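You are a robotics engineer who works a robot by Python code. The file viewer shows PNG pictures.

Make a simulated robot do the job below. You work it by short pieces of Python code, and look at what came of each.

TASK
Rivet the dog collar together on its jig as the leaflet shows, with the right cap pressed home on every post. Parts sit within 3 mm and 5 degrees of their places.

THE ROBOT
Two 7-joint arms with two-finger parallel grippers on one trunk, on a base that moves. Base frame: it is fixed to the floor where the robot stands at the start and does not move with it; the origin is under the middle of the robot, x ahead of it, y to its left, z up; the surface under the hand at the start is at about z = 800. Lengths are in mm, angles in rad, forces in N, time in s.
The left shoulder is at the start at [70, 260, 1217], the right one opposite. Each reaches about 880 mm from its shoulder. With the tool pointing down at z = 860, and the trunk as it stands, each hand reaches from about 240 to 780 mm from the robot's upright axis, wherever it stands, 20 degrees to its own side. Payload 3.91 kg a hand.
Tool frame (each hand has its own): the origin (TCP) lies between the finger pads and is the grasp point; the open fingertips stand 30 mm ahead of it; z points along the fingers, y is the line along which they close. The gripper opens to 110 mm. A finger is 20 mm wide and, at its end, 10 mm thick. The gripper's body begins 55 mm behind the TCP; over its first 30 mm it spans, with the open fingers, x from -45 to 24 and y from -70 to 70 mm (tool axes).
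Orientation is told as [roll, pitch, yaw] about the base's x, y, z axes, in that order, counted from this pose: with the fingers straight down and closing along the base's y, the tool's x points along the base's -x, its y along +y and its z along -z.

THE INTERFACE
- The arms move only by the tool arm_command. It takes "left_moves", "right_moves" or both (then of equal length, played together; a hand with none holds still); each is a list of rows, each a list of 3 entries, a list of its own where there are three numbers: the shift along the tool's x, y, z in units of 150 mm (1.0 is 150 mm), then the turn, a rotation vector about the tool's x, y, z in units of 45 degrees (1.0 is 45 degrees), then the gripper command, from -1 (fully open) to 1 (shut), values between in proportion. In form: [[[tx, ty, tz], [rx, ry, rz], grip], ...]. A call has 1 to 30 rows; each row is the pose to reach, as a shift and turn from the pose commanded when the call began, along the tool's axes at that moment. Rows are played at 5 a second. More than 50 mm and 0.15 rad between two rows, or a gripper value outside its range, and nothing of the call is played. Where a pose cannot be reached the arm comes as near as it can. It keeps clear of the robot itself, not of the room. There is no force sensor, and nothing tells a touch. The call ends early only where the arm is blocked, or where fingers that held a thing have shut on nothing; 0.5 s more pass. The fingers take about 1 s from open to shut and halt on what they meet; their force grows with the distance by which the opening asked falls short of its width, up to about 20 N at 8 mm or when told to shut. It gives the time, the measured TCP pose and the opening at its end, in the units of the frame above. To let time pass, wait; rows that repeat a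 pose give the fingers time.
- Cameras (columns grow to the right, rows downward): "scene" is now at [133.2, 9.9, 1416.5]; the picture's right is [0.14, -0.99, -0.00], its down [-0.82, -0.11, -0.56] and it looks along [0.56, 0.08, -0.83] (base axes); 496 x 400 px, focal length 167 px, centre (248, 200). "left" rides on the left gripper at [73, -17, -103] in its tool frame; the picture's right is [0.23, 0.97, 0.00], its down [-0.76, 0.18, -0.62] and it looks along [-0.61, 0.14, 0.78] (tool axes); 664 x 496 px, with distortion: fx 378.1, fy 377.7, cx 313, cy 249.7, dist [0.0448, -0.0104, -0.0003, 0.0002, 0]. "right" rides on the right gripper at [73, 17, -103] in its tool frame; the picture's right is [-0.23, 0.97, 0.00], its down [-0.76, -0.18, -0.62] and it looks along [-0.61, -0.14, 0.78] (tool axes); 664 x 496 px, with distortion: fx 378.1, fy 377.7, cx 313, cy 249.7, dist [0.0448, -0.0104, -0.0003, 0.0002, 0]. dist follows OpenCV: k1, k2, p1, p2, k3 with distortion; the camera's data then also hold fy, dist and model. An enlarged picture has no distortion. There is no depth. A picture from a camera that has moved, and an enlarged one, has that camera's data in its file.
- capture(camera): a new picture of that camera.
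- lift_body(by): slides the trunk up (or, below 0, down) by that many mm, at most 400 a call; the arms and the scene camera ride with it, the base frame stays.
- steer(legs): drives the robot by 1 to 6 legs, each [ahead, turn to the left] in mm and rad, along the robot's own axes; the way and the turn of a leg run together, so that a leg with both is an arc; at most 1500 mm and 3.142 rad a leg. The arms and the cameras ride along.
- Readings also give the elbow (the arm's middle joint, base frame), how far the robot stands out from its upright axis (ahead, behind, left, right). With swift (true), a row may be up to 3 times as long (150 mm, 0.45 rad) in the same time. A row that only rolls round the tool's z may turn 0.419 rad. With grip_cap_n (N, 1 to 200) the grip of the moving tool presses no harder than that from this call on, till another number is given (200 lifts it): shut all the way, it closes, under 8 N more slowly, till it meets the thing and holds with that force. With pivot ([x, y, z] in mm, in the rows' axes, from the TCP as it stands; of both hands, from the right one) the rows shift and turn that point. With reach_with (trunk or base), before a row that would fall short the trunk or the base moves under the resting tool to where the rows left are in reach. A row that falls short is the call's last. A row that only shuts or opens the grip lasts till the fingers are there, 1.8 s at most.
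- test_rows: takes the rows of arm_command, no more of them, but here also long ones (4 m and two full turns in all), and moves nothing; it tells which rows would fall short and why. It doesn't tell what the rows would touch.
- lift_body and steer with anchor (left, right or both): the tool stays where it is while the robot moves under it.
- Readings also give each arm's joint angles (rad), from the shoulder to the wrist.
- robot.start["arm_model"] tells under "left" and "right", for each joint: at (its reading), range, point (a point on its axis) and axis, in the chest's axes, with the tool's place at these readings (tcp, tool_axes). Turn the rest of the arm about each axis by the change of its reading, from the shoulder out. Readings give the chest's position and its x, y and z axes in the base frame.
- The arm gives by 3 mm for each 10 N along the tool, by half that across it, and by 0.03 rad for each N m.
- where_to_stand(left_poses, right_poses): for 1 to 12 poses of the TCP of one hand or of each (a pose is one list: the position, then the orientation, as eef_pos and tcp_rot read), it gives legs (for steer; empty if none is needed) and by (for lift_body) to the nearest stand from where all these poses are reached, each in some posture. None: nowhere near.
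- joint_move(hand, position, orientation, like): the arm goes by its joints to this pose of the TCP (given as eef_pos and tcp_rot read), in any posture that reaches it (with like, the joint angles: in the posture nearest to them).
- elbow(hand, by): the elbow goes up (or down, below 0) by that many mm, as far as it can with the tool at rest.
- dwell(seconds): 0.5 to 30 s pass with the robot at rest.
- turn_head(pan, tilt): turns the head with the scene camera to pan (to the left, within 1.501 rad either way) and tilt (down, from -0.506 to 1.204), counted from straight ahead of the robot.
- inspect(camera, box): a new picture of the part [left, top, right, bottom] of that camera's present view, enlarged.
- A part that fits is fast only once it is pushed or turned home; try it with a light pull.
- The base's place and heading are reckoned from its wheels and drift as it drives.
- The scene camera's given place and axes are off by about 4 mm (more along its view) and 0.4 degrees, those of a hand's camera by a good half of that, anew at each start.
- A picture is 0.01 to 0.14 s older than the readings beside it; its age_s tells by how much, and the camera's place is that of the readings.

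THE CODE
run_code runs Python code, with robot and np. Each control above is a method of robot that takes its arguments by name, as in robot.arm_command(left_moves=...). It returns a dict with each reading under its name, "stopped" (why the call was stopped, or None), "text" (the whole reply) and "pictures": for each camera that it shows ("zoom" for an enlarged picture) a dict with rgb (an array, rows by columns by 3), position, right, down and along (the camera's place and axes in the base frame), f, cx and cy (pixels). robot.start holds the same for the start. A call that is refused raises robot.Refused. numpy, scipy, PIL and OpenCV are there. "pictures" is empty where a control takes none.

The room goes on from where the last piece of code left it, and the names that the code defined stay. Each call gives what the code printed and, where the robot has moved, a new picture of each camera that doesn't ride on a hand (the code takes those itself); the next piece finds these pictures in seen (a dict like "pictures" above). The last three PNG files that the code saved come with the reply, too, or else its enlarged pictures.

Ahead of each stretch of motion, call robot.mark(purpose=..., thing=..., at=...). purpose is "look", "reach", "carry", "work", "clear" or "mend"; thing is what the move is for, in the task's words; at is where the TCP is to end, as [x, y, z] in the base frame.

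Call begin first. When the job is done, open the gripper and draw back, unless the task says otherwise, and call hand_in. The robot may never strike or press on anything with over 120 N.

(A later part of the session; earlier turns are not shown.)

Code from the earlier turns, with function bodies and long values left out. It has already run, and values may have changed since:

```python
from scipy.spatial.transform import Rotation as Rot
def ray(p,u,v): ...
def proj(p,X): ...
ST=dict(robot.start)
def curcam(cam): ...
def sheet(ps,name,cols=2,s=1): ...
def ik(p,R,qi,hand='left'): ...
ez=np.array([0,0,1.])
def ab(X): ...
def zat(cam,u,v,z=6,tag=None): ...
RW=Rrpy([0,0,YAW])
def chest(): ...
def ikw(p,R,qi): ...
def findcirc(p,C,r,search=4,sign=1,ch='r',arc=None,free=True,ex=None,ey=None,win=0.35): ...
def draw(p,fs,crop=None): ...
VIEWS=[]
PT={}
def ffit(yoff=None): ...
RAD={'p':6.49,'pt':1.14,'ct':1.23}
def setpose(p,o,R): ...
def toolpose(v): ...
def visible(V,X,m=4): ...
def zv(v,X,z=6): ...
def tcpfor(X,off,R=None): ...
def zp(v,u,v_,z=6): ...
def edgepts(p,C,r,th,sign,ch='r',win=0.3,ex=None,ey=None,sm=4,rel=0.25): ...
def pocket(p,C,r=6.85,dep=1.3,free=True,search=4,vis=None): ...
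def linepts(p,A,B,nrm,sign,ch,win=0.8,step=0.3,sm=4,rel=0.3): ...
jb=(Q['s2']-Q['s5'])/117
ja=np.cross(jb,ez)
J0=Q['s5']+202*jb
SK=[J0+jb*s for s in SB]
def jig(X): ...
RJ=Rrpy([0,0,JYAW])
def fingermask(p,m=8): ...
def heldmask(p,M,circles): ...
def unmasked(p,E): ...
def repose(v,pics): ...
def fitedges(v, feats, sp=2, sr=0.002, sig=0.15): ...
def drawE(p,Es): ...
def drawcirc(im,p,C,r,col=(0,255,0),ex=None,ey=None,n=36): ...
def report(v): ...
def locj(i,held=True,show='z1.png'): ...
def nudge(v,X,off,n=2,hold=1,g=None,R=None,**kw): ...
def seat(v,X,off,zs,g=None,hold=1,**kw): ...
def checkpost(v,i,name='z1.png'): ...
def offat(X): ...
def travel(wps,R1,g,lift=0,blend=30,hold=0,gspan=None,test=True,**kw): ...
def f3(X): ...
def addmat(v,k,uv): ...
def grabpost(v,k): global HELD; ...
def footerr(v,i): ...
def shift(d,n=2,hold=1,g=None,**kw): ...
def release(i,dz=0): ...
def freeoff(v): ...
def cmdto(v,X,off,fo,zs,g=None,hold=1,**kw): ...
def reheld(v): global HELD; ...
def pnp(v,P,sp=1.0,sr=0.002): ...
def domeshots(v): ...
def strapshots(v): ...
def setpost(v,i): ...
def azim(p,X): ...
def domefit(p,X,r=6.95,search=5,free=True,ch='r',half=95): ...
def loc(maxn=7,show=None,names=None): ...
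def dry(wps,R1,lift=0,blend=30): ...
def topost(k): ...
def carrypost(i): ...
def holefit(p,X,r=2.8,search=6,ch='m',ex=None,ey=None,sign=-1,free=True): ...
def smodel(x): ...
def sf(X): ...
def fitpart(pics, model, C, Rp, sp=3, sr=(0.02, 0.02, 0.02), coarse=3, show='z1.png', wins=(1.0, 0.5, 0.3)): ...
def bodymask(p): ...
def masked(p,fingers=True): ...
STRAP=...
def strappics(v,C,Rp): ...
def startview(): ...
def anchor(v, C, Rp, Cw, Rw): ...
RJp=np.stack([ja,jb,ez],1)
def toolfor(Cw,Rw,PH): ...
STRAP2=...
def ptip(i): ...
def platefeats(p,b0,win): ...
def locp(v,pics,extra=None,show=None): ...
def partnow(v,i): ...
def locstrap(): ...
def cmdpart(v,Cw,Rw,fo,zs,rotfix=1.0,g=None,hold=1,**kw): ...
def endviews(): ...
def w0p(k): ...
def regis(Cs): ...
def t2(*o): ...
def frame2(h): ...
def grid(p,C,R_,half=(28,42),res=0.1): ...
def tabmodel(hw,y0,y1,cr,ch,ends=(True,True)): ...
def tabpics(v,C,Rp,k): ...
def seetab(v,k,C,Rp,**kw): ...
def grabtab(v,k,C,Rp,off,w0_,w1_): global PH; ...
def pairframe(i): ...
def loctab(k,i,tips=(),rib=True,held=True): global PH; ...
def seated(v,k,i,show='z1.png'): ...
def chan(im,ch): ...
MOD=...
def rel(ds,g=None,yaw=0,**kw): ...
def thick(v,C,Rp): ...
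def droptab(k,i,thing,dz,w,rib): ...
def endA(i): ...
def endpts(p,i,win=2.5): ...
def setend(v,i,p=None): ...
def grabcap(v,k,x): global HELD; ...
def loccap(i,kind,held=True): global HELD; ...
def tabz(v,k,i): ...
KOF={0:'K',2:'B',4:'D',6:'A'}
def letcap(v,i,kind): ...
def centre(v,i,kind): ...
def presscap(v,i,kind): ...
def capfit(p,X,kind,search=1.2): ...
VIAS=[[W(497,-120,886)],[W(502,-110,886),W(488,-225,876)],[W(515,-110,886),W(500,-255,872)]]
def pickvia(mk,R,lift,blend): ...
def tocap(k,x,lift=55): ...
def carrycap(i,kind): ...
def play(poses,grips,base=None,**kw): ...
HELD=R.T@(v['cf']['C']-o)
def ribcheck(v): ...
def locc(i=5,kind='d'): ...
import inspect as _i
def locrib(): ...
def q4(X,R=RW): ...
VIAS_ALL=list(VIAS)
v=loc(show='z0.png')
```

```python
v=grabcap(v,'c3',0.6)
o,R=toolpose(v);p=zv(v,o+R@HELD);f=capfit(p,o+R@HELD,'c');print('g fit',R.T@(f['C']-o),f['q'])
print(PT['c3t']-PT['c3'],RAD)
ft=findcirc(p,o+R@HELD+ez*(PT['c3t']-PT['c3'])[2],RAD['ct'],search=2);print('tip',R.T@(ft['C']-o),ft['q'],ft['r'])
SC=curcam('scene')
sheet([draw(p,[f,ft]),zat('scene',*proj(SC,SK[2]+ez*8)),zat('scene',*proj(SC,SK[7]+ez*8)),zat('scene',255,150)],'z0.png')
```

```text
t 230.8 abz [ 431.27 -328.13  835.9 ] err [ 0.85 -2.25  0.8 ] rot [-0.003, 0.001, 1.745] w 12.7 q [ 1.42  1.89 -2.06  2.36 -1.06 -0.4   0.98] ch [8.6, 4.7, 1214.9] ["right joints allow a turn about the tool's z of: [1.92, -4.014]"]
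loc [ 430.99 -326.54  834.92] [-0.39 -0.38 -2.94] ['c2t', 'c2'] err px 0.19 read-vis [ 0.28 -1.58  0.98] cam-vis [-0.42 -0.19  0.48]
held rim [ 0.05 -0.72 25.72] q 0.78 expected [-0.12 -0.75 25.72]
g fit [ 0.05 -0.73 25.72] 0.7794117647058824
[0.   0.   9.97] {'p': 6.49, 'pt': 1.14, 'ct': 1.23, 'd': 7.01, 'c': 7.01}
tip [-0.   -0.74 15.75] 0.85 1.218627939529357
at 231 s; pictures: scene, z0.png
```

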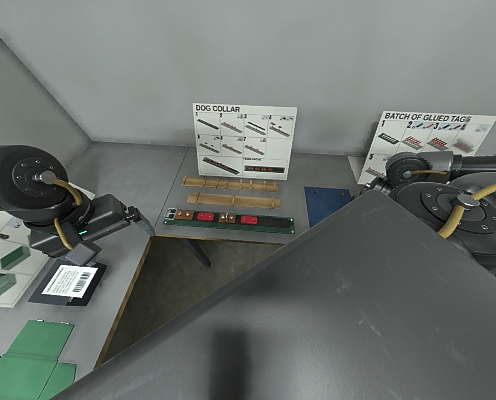

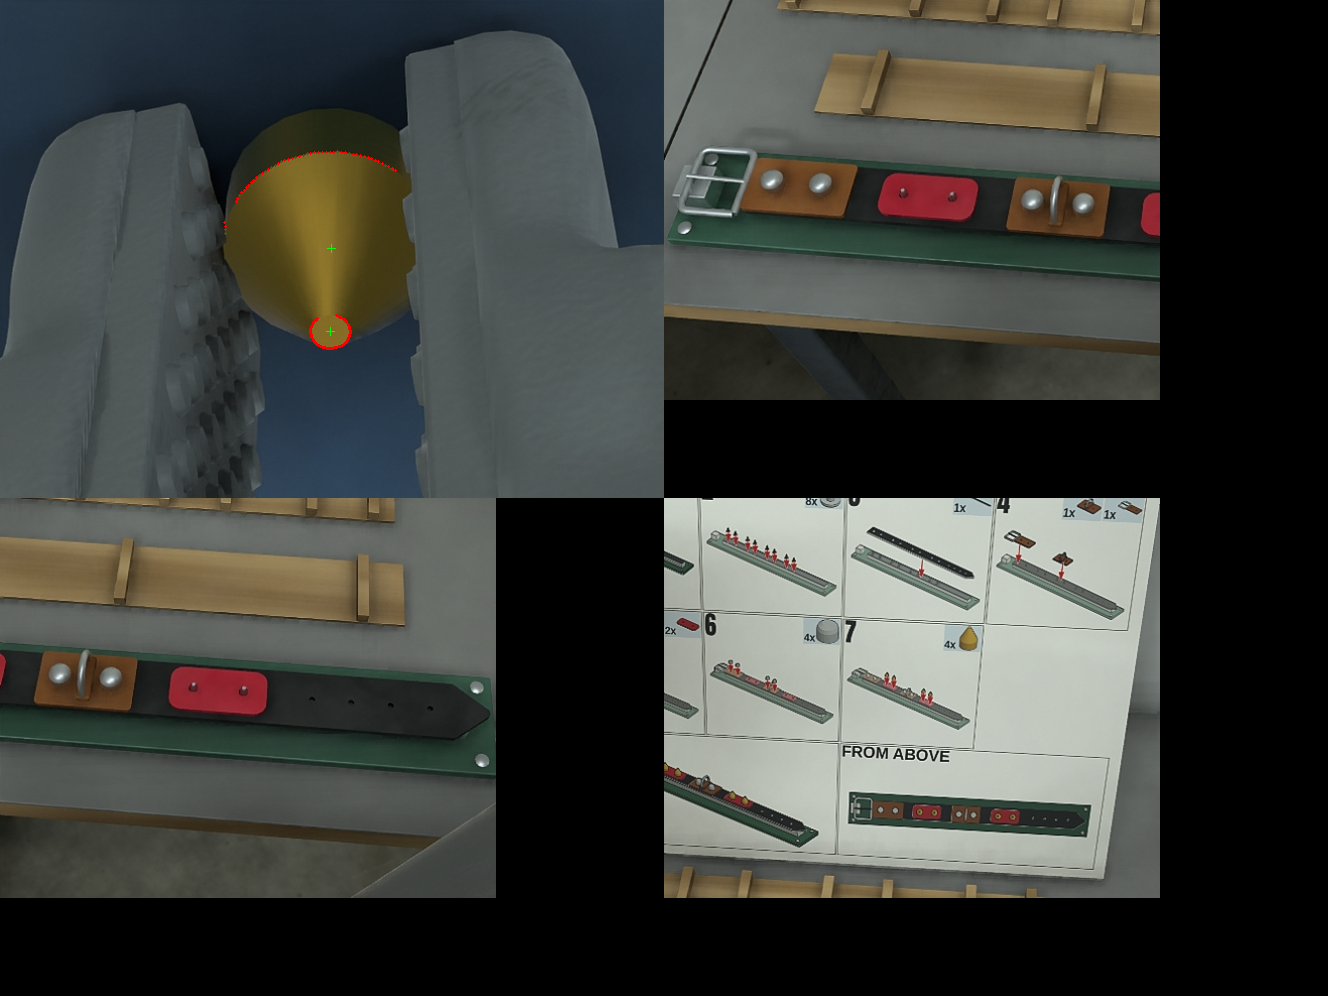

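```python
def tabz(v,k,i,show=None):
    Cw,Rw=pairframe(i);hw=MOD[k]['lines'][0][0];L=31
    m=dict(holes=[],lines=MOD[k]['lines']+[(-hw+9,-L,hw-9,-L,0,-1,1,'r')])
    pics=tabpics(v,Cw+ez*7,Rw,k)+[masked(zv(v,Cw+Rw@[0,-L,7]))]
    C,Rp=fitpart(pics,m,Cw+ez*7.5,Rw,coarse=0,sr=(0.03,0.003,0.03),wins=(1.8,0.9,0.4,0.25),show=show)
    v['tab']=(C-Cw)@RJp;v['tabr']=Rot.from_matrix(Rw.T@Rp).as_rotvec()
    print('tab',k,v['tab'],v['tabr']*1000,'z at posts %.2f %.2f'%(v['tab'][2]+16*v['tabr'][0],v['tab'][2]-16*v['tabr'][0]))
v=carrycap(2,'c');tabz(v,'B',2,'z2.png')
```

```text
t 235.5 abz [423.3  236.11 869.1 ] err [-2.65 -1.43 -2.73] rot [-0.002, 0.004, 1.73] w 12.6 q [ 1.65  0.09 -1.98  1.72 -1.17  0.01  2.25] ch [6.0, 5.9, 1215.9] ["right joints allow a turn about the tool's z of: [0.873, -5.411]"]
locj [ -1.87 -85.65  48.04] [-0.93  0.8  -3.3 ] n 400 med 0.001 read-vis [0.   0.72 0.53] cam-vis [-0.65 -0.86 -0.21] cmd-vis [2.65 2.15 3.26]
rim in tool [ 0.05 -0.71 25.59] q 0.63 | cap bottom - home [-1.13 -0.43  9.45] tips above tab 11.04 nb tip [0.21 0.03 0.  ]
part fit n 215 med 0.001 [('l', 0.0), ('l', 0.0), ('l', -0.0), ('l', 0.0), ('l', -0.0), ('l', -0.0), ('l', -0.0), ('l', 0.02), ('l', 0.0), ('l', -0.0), ('l', -0.0)]
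tab B [-0.35  0.13  7.52] [ 3.58  0.   -1.11] z at posts 7.58 7.47
at 236 s; pictures: scene, z1.png, z2.png
```

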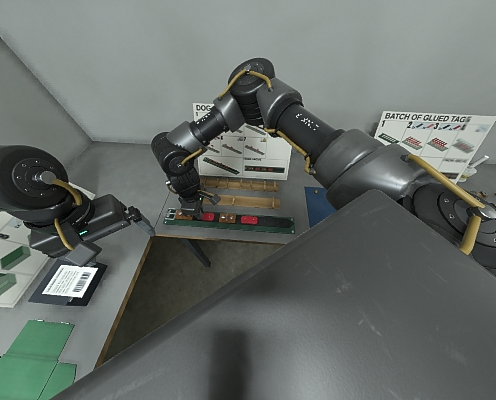

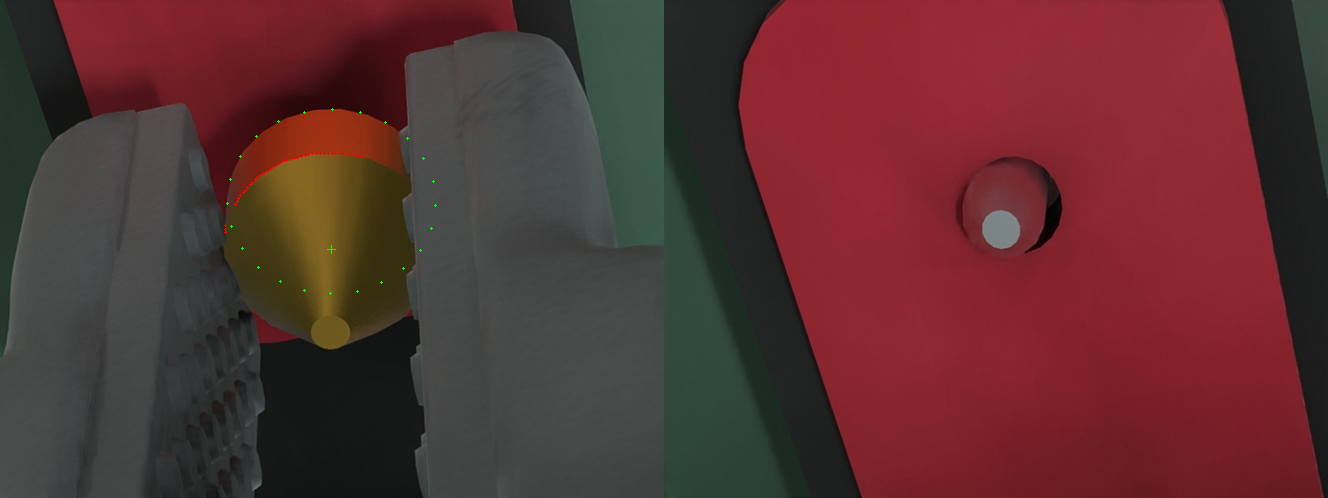

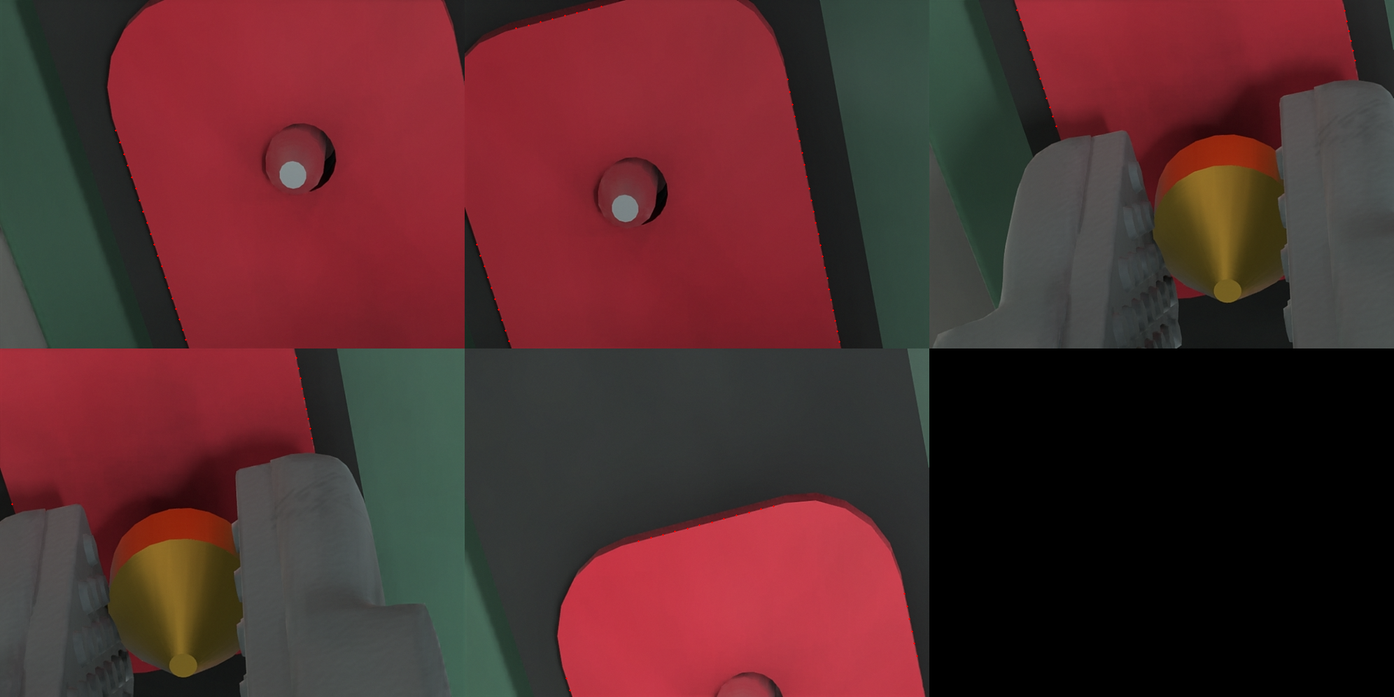

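```python
_capfit2=capfit
def capfit(p,X,kind,search=1.2):
    if kind=='d': return _capfit2(p,X,kind,search)
    q=dict(p);a_=p['rgb'].astype(np.float32);h=np.clip(255*(a_[...,1]+3)/(a_[...,0]+8),0,255);q['rgb']=np.repeat(h[...,None],3,2).astype(np.uint8)
    return findcirc(q,X,7.01,search=search,arc=[210,335],free=False,ch='g')
v=loccap(2,'c')
v=centre(v,2,'c')
```

```text
locj [ -1.87 -85.66  48.05] [-0.93  0.56 -3.32] n 400 med 0.002 read-vis [0.   0.72 0.52] cam-vis [-0.65 -0.85 -0.22] cmd-vis [2.65 2.16 3.25]
rim in tool [ 0.05 -0.73 25.56] q 0.86 | cap bottom - home [-1.11 -0.43  9.49] tips above tab 11.05 nb tip [0.21 0.03 0.  ]
t 236.3 abz [426.15 234.98 868.1 ] err [-0.87 -2.86 -0.15] rot [-0.002, 0.004, 1.73] w 12.6 q [ 1.64  0.1  -1.98  1.72 -1.17  0.01  2.25] ch [6.1, 5.9, 1215.9] ["right joints allow a turn about the tool's z of: [0.873, -5.411]"]
locj [  0.19 -86.2   45.6 ] [ 0.6   0.31 -3.05] n 396 med 0.001 read-vis [0.8  0.18 1.97] cam-vis [-0.73  1.29  0.65] cmd-vis [1.67 3.04 2.11]
rim in tool [ 0.05 -0.72 25.57] q 0.86 | cap bottom - home [ 0.89 -0.96  7.03] tips above tab 8.60 nb tip [0.29 0.05 0.  ]
at 236 s; pictures: scene, z1.png
```

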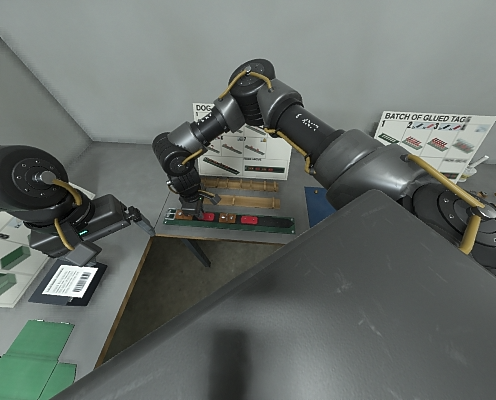

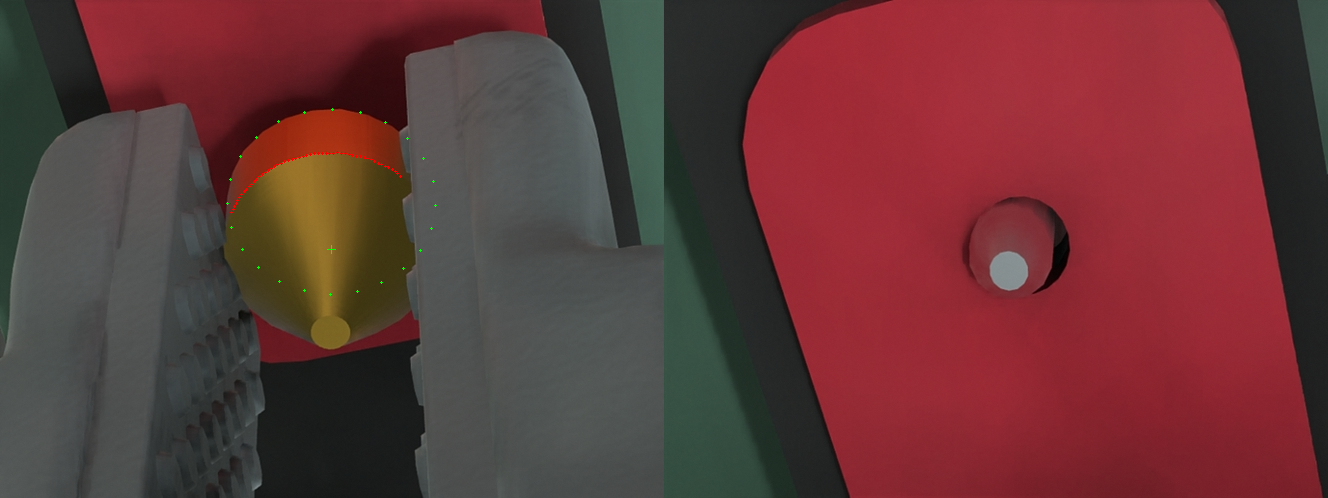

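```python
def presscap(v,i,kind,pull=1.3):
    e=v['e'].copy();i0=i//2*2
    if 'tip' in v: e[0]-=v['tip']@ja
    assert np.linalg.norm(e[:2])<1.3 and e[2]>4.6,e
    robot.mark(purpose='work',thing='dome cap' if kind=='d' else 'spike cap',at=f3(tcpfor(ptip(i)+ez*1.2,HELD,RJ)))
    fz=(v['cmd'][0]-toolpose(v)[0])[2];zs=[-(e[2]+1)*f for f in (0.2,0.45,0.72,1)]
    if np.linalg.norm(e[:2])>0.7: zs=[-0.1]+zs
    rel([(-0.65*e[0],-0.65*e[1],z) for z in zs])
    v=loccap(i,kind);v['contact']=True;e=v['e'].copy();assert e[2]<1.0,e
    if 'tip' in v: e[0]-=v['tip']@ja
    rel([(-0.5*e[0],-0.5*e[1],z) for z in (-2.2,-4.4,-6,-6)])
    v=loccap(i,kind);v['contact']=True;tabz(v,KOF[i0],i0);assert v['e'][2]<0.3
    up=(0.5*fz+0.5*2.7+0.4)-(v['cmd'][0]-toolpose(v)[0])[2]+pull
    rel([(0,0,up*f) for f in (0.45,0.8,1,1)])
    v=loccap(i,kind);v['contact']=True;tabz(v,KOF[i0],i0,'z2.png');return v
v=presscap(v,2,'c')
```

```text
t 237.6 abz [426.64 236.01 860.7 ] err [-0.01 -2.46  0.49] rot [-0.002, 0.003, 1.73] w 12.6 q [ 1.63  0.09 -1.99  1.7  -1.16  0.    2.24] ch [5.5, 5.5, 1216.0] ["right joints allow a turn about the tool's z of: [0.873, -5.411]"]
locj [  0.06 -84.7   39.81] [-0.19 -0.89 -3.66] n 388 med 0.001 read-vis [ 1.39 -0.29  0.36] cam-vis [-0.65 -0.19 -0.48] cmd-vis [ 1.39  2.18 -0.13]
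rim in tool [ 0.05 -0.71 25.59] q 0.86 | cap bottom - home [0.78 0.57 1.22] tips above tab 2.81 nb tip [0.27 0.04 0.  ]
Traceback (most recent call last):
  File "code127", line 16, in <module>
    v=presscap(v,2,'c')
  File "code127", line 9, in presscap
    v=loccap(i,kind);v['contact']=True;e=v['e'].copy();assert e[2]<1.0,e
                                                              ^^^^^^^^
AssertionError: [0.78 0.57 1.22]
at 238 s; pictures: scene, z1.png
```

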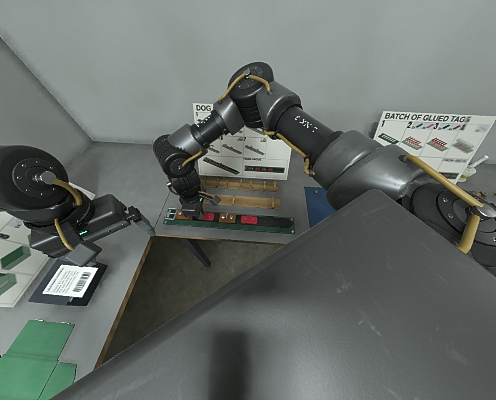

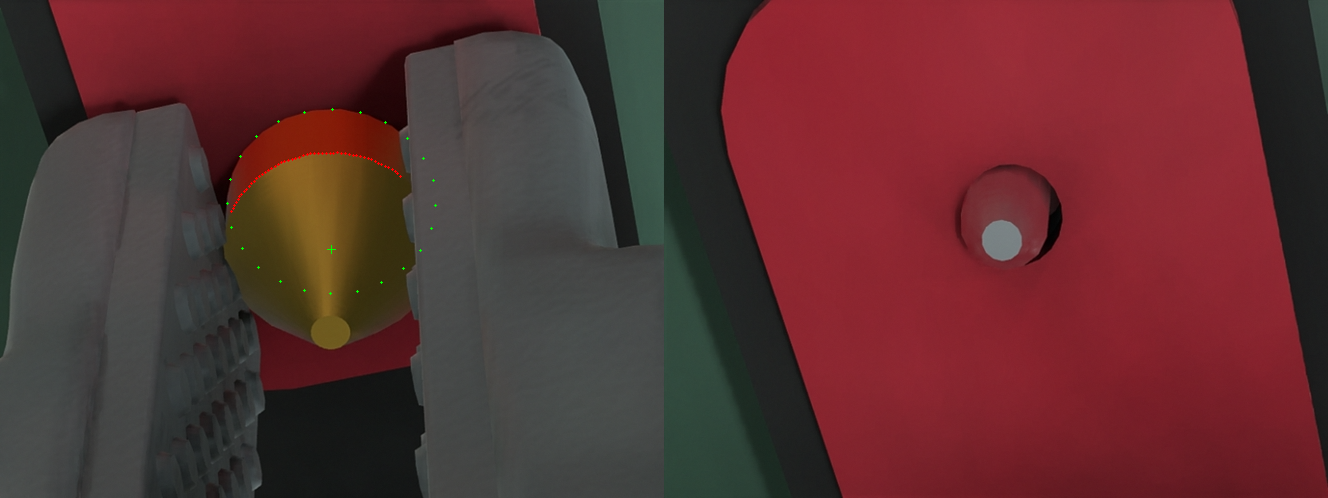

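```python
def press2(v,i,kind,fz,pull=1.3):
    e=v['e'].copy();i0=i//2*2
    if 'tip' in v: e[0]-=v['tip']@ja
    rel([(-0.65*e[0],-0.65*e[1],z) for z in (-2.0,-4.2,-6,-6)])
    v=loccap(i,kind);v['contact']=True;tabz(v,KOF[i0],i0);assert v['e'][2]<0.3
    up=(0.5*fz+0.5*2.7+0.4)-(v['cmd'][0]-toolpose(v)[0])[2]+pull
    rel([(0,0,up*f) for f in (0.45,0.8,1,1)])
    v=loccap(i,kind);v['contact']=True;tabz(v,KOF[i0],i0,'z2.png');return v
v=press2(v,2,'c',2.4)
```

```text
t 238.7 abz [425.63 237.21 859.  ] err [-0.63 -1.9   4.79] rot [-0.002, 0.003, 1.73] w 12.6 q [ 1.62  0.09 -1.99  1.69 -1.16  0.    2.23] ch [5.6, 4.7, 1215.7] ["right joints allow a turn about the tool's z of: [0.873, -5.411]"]
locj [ -0.17 -84.49  37.71] [ 0.93 -0.62 -3.38] n 385 med 0.001 read-vis [0.61 0.69 0.75] cam-vis [ 0.29 -0.9  -1.36] cmd-vis [ 1.24  2.59 -4.03]
rim in tool [ 0.05 -0.79 24.79] q 0.83 | cap bottom - home [ 0.59  0.78 -0.08] tips above tab 0.71 nb tip [0.27 0.04 0.  ]
part fit n 158 med 0.000 [('l', -0.0), ('l', 0.02), ('l', 0.0), ('l', 0.0), ('l', 0.0), ('l', -0.0), ('l', 0.0), ('l', -0.0)]
tab B [-0.03  0.19  7.36] [ 0.42  0.   -2.5 ] z at posts 7.37 7.35
t 239.5 abz [426.15 237.83 859.4 ] err [-0.11 -1.28 -3.1 ] rot [-0.001, 0.004, 1.73] w 12.6 q [ 1.64  0.09 -2.    1.7  -1.15  0.01  2.24] ch [7.0, 5.8, 1215.5] ["right joints allow a turn about the tool's z of: [0.873, -5.411]"]
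locj [ -0.12 -84.42  38.56] [ 1.56  0.05 -2.95] n 388 med 0.001 read-vis [1.08 1.23 0.31] cam-vis [-0.02  0.13 -1.39] cmd-vis [1.19 2.52 3.4 ]
rim in tool [ 0.05 -0.77 24.79] q 0.81 | cap bottom - home [0.61 0.83 0.77] tips above tab 1.56 nb tip [0.29 0.05 0.  ]
part fit n 167 med 0.001 [('l', -0.0), ('l', -0.0), ('l', 0.0), ('l', -0.0), ('l', -0.0), ('l', 0.0), ('l', 0.0), ('l', 0.0), ('l', 0.0)]
tab B [0.03 0.36 7.85] [ 1.9  -0.01 -2.76] z at posts 7.88 7.82
at 240 s; pictures: scene, z1.png, z2.png
```

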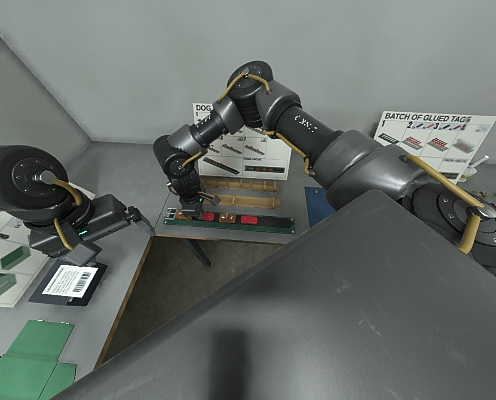

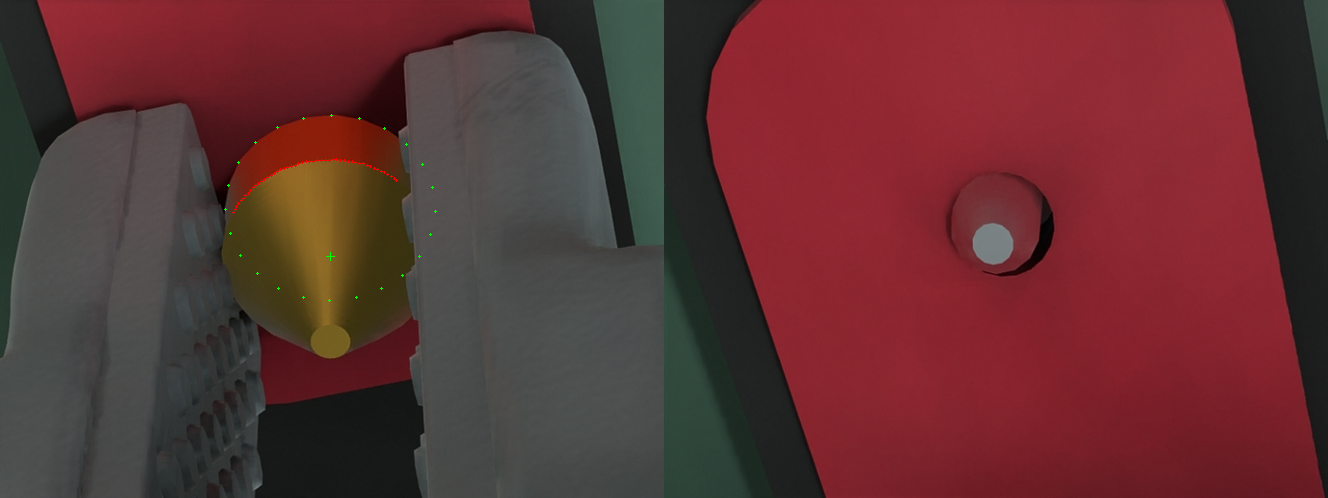

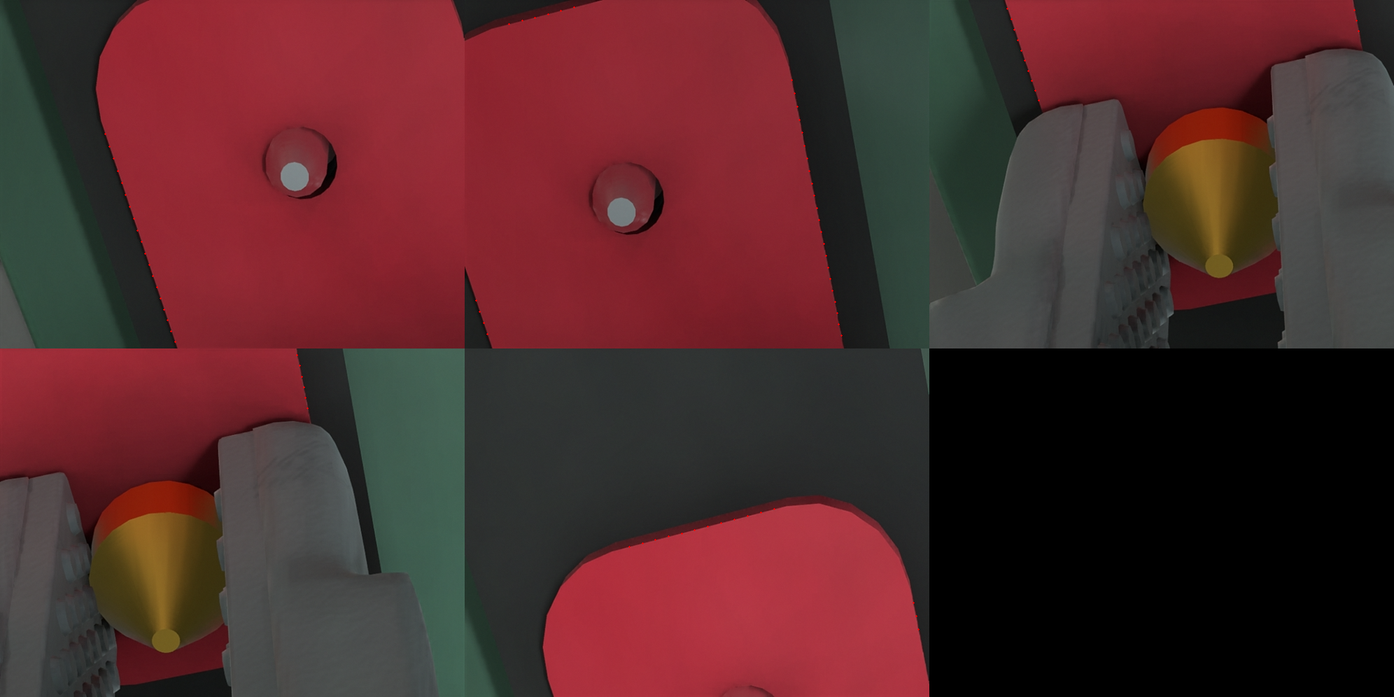

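```python
v=letcap(v,2,'c')
VIAS[:]=VIAS_ALL
v=tocap('c1',0.6,lift=52)
v=grabcap(v,'c1',0.6)
```

```text
t 240.6 abz [426.6  238.05 858.7 ] err [ 0.33 -1.06 -2.42] rot [-0.001, 0.006, 1.73] w 26.7 q [ 1.63  0.08 -2.    1.69 -1.15  0.01  2.24] ch [6.7, 5.7, 1215.7] ["right joints allow a turn about the tool's z of: [0.873, -5.411]"]
locj [  0.07 -83.61  37.82] [ 3.75  1.19 -3.12] n 338 med 0.001 read-vis [1.32 0.66 0.35] cam-vis [0.07 0.04 0.24] cmd-vis [0.98 1.72 2.77]
cap - home (if centred along the strap) [0.33 0.   1.18] q 1.00
part fit n 161 med 0.000 [('l', 0.0), ('l', 0.0), ('l', 0.0), ('l', -0.0), ('l', -0.0), ('l', 0.0), ('l', 0.0), ('l', 0.0)]
tab B [0.08 0.47 7.4 ] [ 0.58  0.   -2.94] z at posts 7.41 7.39
tab end 2 -14.779999999999976 0.013
t 245.3 abz [ 583.51 -354.46  840.5 ] err [-1.74 -2.89 -0.93] rot [0.001, 0.005, 1.745] w 26.7 q [ 1.64  1.71 -2.03  1.85 -1.19 -0.12  0.75] ch [8.0, 4.9, 1213.6] ["right joints allow a turn about the tool's z of: [2.269, -3.665]"]
loc [ 582.2  -352.44  839.75] [ 4.98  2.5  -2.86] ['c1t', 'c1', 'c2t', 'c2'] err px 0.24 read-vis [ 1.31 -2.02  0.75] cam-vis [-0.47  0.32  0.37]
cap in tool [ 0.11 -2.5  30.54]
t 247.1 abz [ 584.99 -353.6   835.2 ] err [ 1.06 -1.64  0.1 ] rot [-0.001, 0.005, 1.745] w 12.5 q [ 1.63  1.7  -2.04  1.84 -1.17 -0.12  0.74] ch [8.1, 4.8, 1213.6] ["right joints allow a turn about the tool's z of: [2.269, -3.665]"]
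loc [ 583.9  -351.93  835.02] [ 1.64  2.89 -2.51] ['c2t', 'c2'] err px 0.15 read-vis [ 1.09 -1.68  0.18] cam-vis [ 0.61 -0.9   0.01]
held rim [-0.48 -0.76 25.81] q 0.74 expected [ 0.63 -0.75 25.82]
at 247 s; pictures: scene, z1.png, z0.png
```

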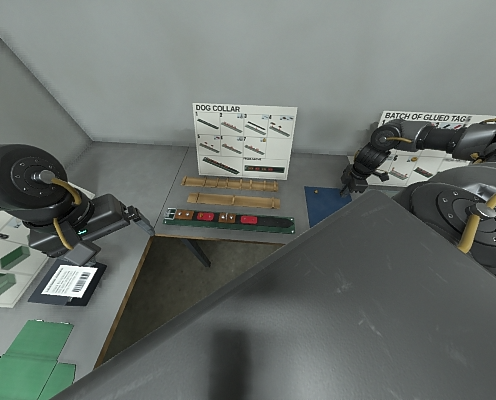

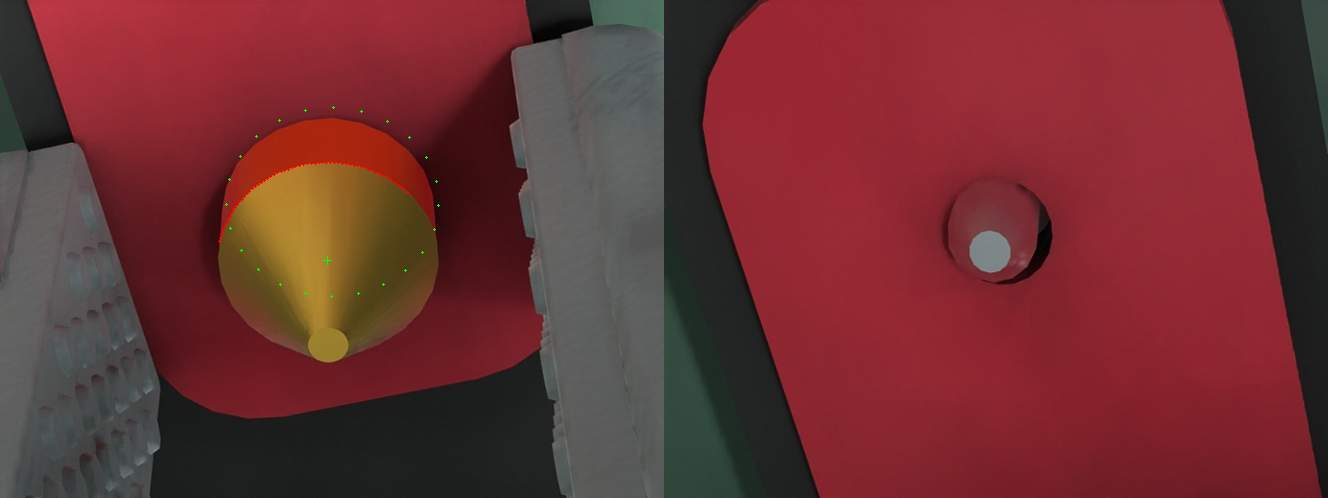

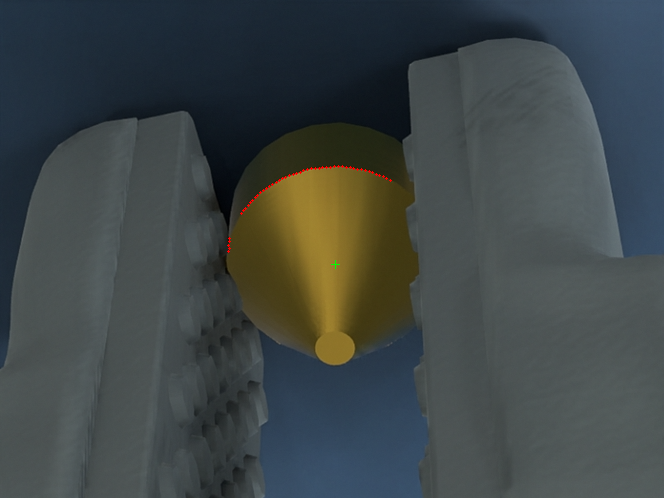

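```python
vs2=[w for w in VIEWS if 'cp' in w][-1]
p=vs2['cp'];X=ptip(2)+ez*(1.2+9.97);ftR=findcirc(p,X,1.23,search=2.5,ch='g');print(ftR['q'],ftR['r'],(ftR['C']-X)@RJp)
LC=curcam('left');pl=zat('left',*proj(LC,(SK[2]+SK[3])/2+ez*12));print(jig(pl['position']))
f3_=findcirc(pl,ptip(3),1.14,search=7,ch='b');print(f3_['q'],f3_['r'],(f3_['C']-ptip(3))@RJp)
pl2=dict(pl);pl2['position']=np.array(pl['position'])-(f3_['C']-ptip(3))
ftL=findcirc(pl2,X,1.23,search=3,ch='g');print(ftL['q'],ftL['r'],(ftL['C']-X)@RJp)
o1,d1=ray(p,*ftR['uv']);o2,d2=ray(pl2,*ftL['uv']);t=np.linalg.lstsq(np.c_[d1,-d2],o2-o1,rcond=None)[0]
print((o1+t[0]*d1-X)@RJp,(o2+t[1]*d2-X)@RJp)
sheet([draw(pl,[f3_,ftL]),draw(p,[ftR])],'z0.png')
```

```text
0.825 1.2273923503342952 [0.5  0.78 0.  ]
[-245.02  -68.22  356.37]
1.0 1.1674341638916197 [4.19 0.06 0.  ]
0.9333333333333333 1.2494073315483745 [0.57 0.9  0.  ]
[ 0.51  0.82 -0.07] [ 0.58  0.89 -0.01]
at 247 s; pictures: z0.png
```

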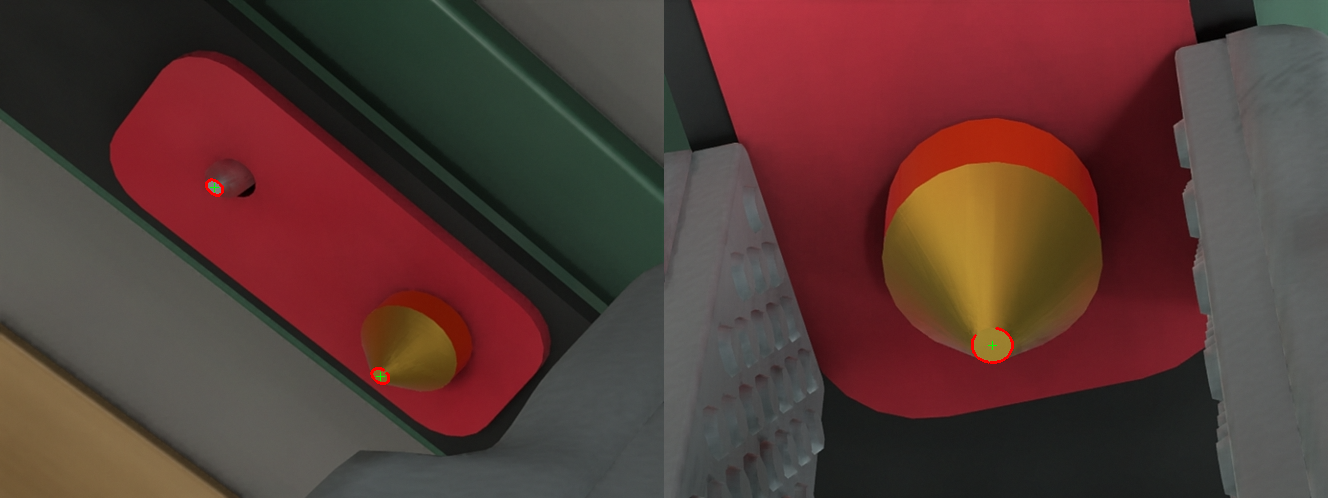

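```python
v=carrycap(3,'c')
v=centre(v,3,'c')
```

```text
t 252.4 abz [424.01 204.07 868.5 ] err [-1.9  -1.14 -3.47] rot [0.0, 0.005, 1.729] w 12.5 q [ 1.63  0.17 -1.96  1.84 -1.2  -0.04  2.29] ch [6.8, 7.5, 1215.2] ["right joints allow a turn about the tool's z of: [0.698, -5.411]"]
locj [  -0.29 -117.52   47.68] [-0.15 -1.7  -2.06] n 406 med 0.002 read-vis [-0.26  0.57  0.29] cam-vis [0.15 1.05 0.97] cmd-vis [1.64 1.71 3.76]
rim in tool [-0.48 -0.77 25.77] q 0.84 | cap bottom - home [0.14 0.32 8.91] tips above tab 10.68 nb tip None
t 253.2 abz [424.72 202.92 866.7 ] err [-1.07 -2.05 -2.26] rot [0.0, 0.005, 1.729] w 12.5 q [ 1.63  0.17 -1.96  1.84 -1.2  -0.05  2.29] ch [6.8, 7.6, 1215.2] ["right joints allow a turn about the tool's z of: [0.698, -5.411]"]
locj [  -0.78 -118.76   44.74] [ 0.19 -0.91 -2.18] n 401 med 0.002 read-vis [0.96 0.66 1.43] cam-vis [-0.37  1.29  0.02] cmd-vis [2.04 2.71 3.69]
rim in tool [-0.48 -0.75 25.77] q 0.86 | cap bottom - home [-0.37 -0.95  5.97] tips above tab 7.74 nb tip None
at 253 s; pictures: scene, z1.png
```

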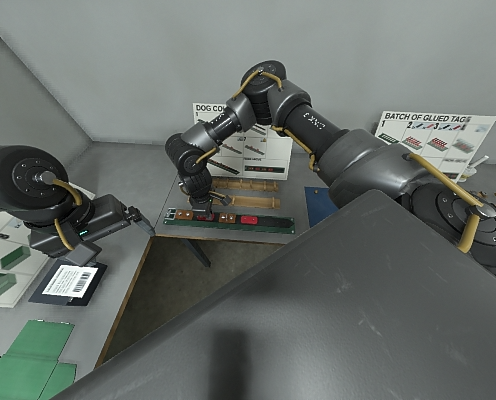

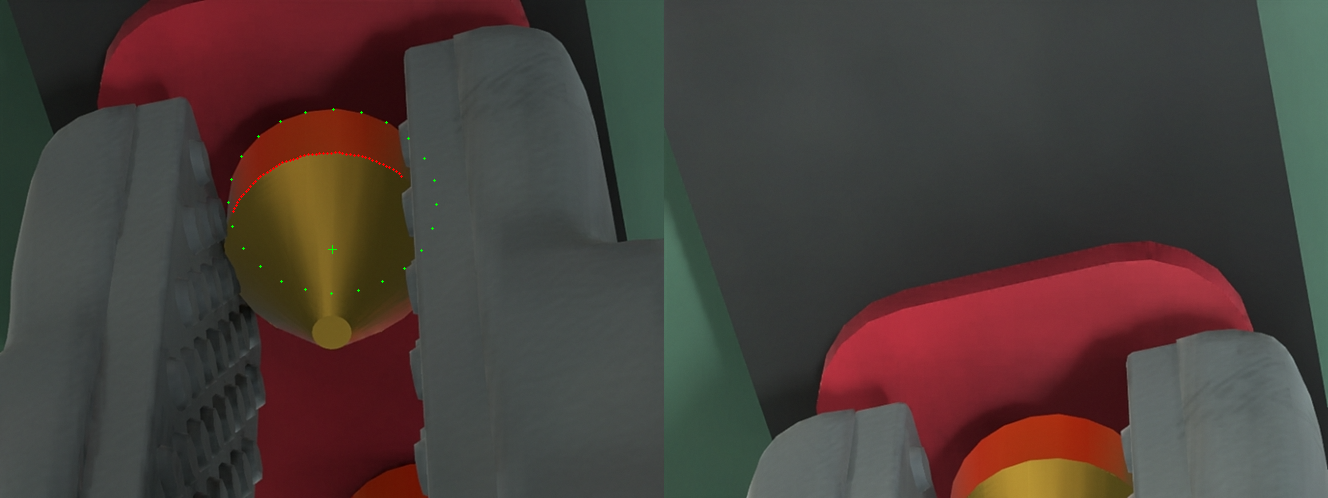

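```python
def presscap(v,i,kind,pull=1.3,k=0.6):
    e=v['e'].copy();i0=i//2*2
    if 'tip' in v: e[0]-=v['tip']@ja
    assert np.linalg.norm(e[:2])<1.3 and e[2]>4.6,e
    robot.mark(purpose='work',thing='dome cap' if kind=='d' else 'spike cap',at=f3(tcpfor(ptip(i)+ez*1.2,HELD,RJ)))
    fz=(v['cmd'][0]-toolpose(v)[0])[2];zs=[-(e[2]+fz-1.2)*f for f in (0.2,0.45,0.72,1)]
    if np.linalg.norm(e[:2])>0.7: zs=[-0.1]+zs
    rel([(-k*e[0],-k*e[1],z) for z in zs])
    v=loccap(i,kind);v['contact']=True;assert v['e'][2]<1.5,v['e']
    return press2(v,i,kind,0.5*fz+1.35,pull)
v=presscap(v,3,'c')
```

```text
t 254.7 abz [424.87 204.32 859.8 ] err [-1.15 -1.22 -0.7 ] rot [0.0, 0.005, 1.729] w 12.6 q [ 1.61  0.17 -1.96  1.82 -1.19 -0.06  2.27] ch [6.3, 7.1, 1215.3] ["right joints allow a turn about the tool's z of: [0.698, -5.411]"]
locj [  -0.   -117.26   38.81] [ 2.03  0.06 -1.93] n 393 med 0.001 read-vis [0.3  0.57 0.45] cam-vis [ 0.37 -0.04  0.52] cmd-vis [1.46 1.8  1.15]
rim in tool [-0.48 -0.75 25.64] q 0.84 | cap bottom - home [0.35 0.52 0.17] tips above tab 1.81 nb tip None
t 255.5 abz [425.81 203.94 859.1 ] err [ 0.03 -1.27  4.6 ] rot [-0.001, -0.001, 1.73] w 12.6 q [ 1.62  0.17 -1.98  1.82 -1.17 -0.06  2.27] ch [6.0, 4.4, 1215.0] ["right joints allow a turn about the tool's z of: [0.698, -5.411]"]
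locj [  -0.21 -117.26   37.71] [-0.98 -4.4  -3.33] n 394 med 0.018 read-vis [1.46 0.19 0.86] cam-vis [-0.84 -0.13 -0.6 ] cmd-vis [ 1.43  1.46 -3.74]
rim in tool [-0.48 -0.79 24.91] q 0.81 | cap bottom - home [ 0.28  0.65 -0.19] tips above tab 0.71 nb tip None
part fit n 72 med 0.001 [('l', -0.0), ('l', -0.0), ('l', -0.0)]
tab B [0.   0.24 7.62] [ -0.26   0.06 -12.47] z at posts 7.62 7.62
t 256.5 abz [424.96 204.81 859.5 ] err [-0.83 -0.4  -3.39] rot [0.001, 0.004, 1.727] w 12.6 q [ 1.62  0.16 -1.98  1.82 -1.18 -0.05  2.28] ch [7.2, 6.3, 1215.6] ["right joints allow a turn about the tool's z of: [0.698, -5.411]"]
locj [  -0.15 -117.     38.45] [ 1.04  0.83 -2.4 ] n 392 med 0.010 read-vis [0.54 0.8  0.52] cam-vis [-0.17 -1.29  0.13] cmd-vis [1.37 1.2  3.91]
rim in tool [-0.48 -0.78 24.85] q 0.78 | cap bottom - home [0.26 0.75 0.59] tips above tab 1.45 nb tip None
part fit n 72 med 0.001 [('l', 0.0), ('l', 0.0), ('l', 0.0)]
tab B [0.   0.26 7.63] [ -0.26   0.05 -12.14] z at posts 7.63 7.63
at 257 s; pictures: scene, z1.png, z2.png
```

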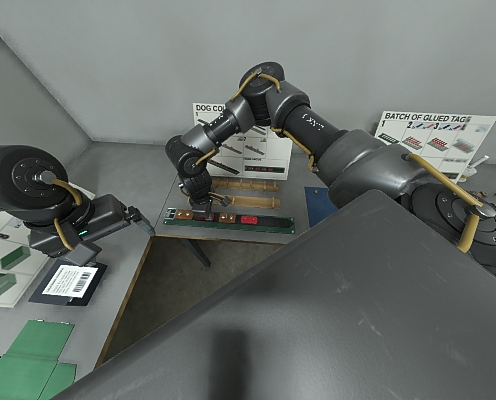

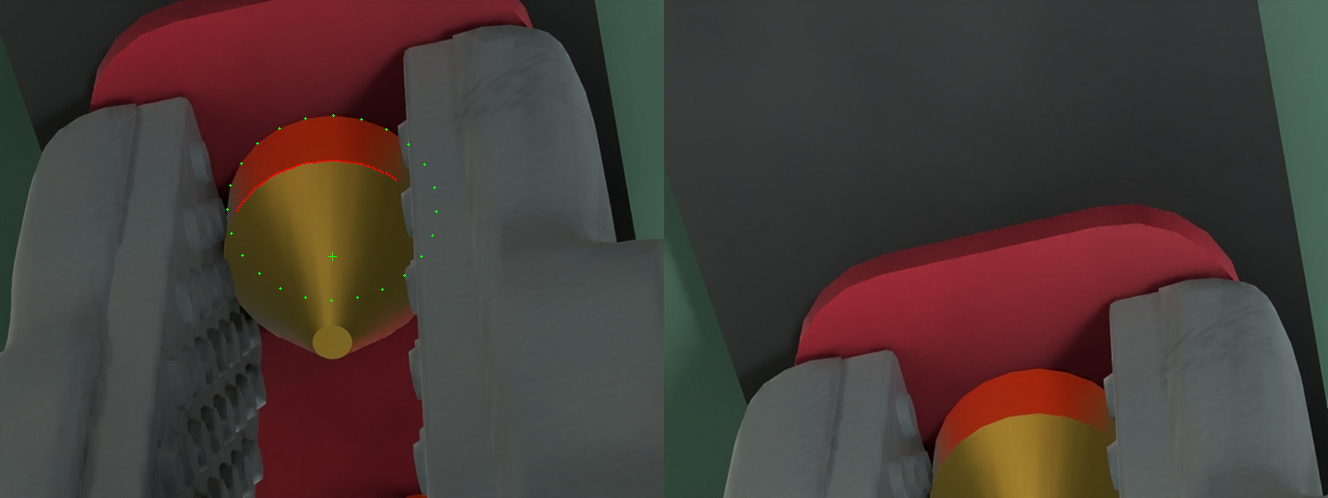

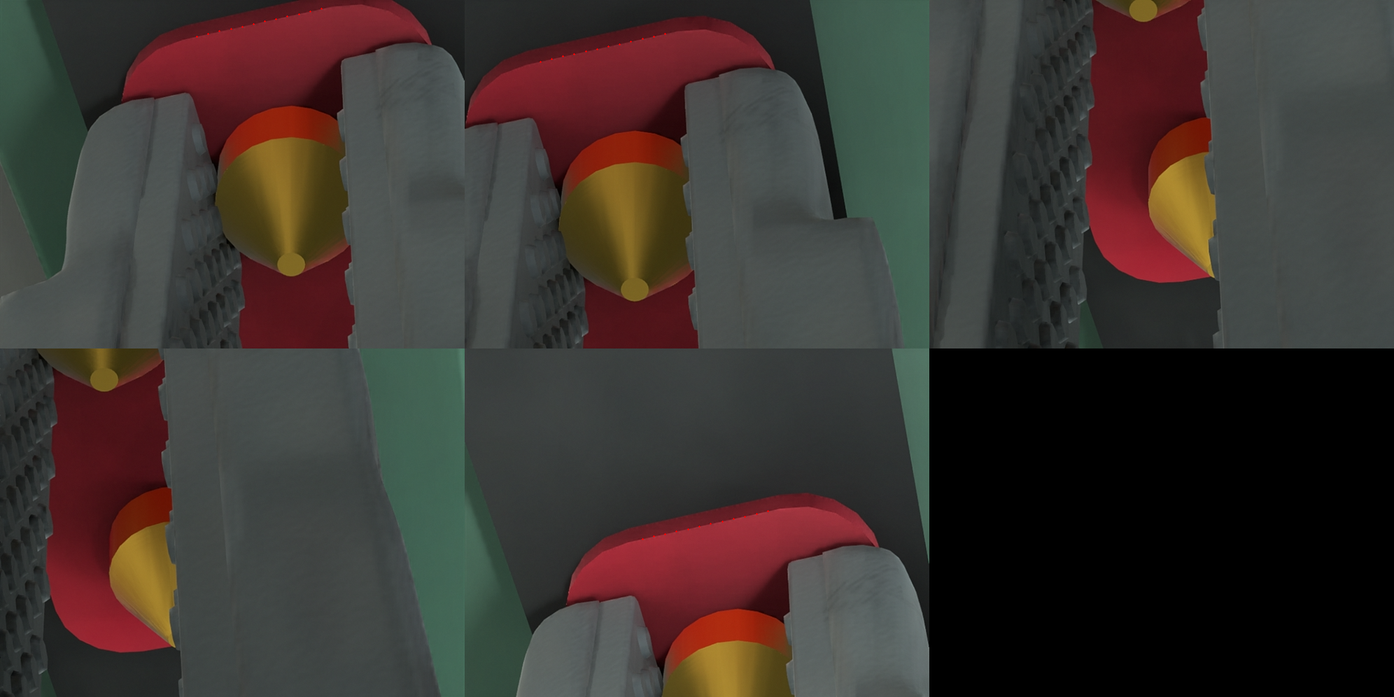

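```python
tabz(v,'D',4,'z2.png')
print(STRAP['lines'],STRAP2['lines'] if isinstance(STRAP2,dict) else STRAP2)
def strapz(v,b0,b1,show='z0.png'):
    hw=abs(STRAP['lines'][0][0]);L=abs(b1-b0)/2;C0_=J0+jb*(b0+b1)/2+ez*4
    m=dict(holes=[],lines=[(hw,-L,hw,L,1,0,-1,'g'),(-hw,-L,-hw,L,-1,0,-1,'g')])
    pics=[masked(zv(v,C0_+ja*s*(hw-6))) for s in (1,-1)]
    C,Rp=fitpart(pics,m,C0_,RJp,coarse=0,sr=(0.001,0.001,0.03),wins=(1.2,0.6,0.3,0.25),show=show)
    print('strap',jig(C));return jig(C)
strapz(v,-128,-150)
LC=curcam('left');plb=zat('left',*proj(LC,(SK[2]+SK[3])/2+ez*12));sheet([pl,plb],'z1.png')
```

```text
part fit n 177 med 0.001 [('l', -0.0), ('l', -0.0), ('l', -0.0), ('l', 0.0), ('l', -0.0)]
tab D [ 0.02 -0.    7.54] [ 1.11 -0.   -3.47] z at posts 7.56 7.52
[(19.02, -120, 19.02, 120, 1, 0, -1, 'g'), (-19.02, -120, -19.02, 120, -1, 0, -1, 'g')] [(19.02, -120, 19.02, 120, 1, 0, -1, 'gr'), (-19.02, -120, -19.02, 120, -1, 0, -1, 'gr')]
part fit n 87 med 0.001 [('l', -0.0), ('l', 0.0)]
strap [  -0.03 -139.      4.32]
at 257 s; pictures: z2.png, z0.png, z1.png
```

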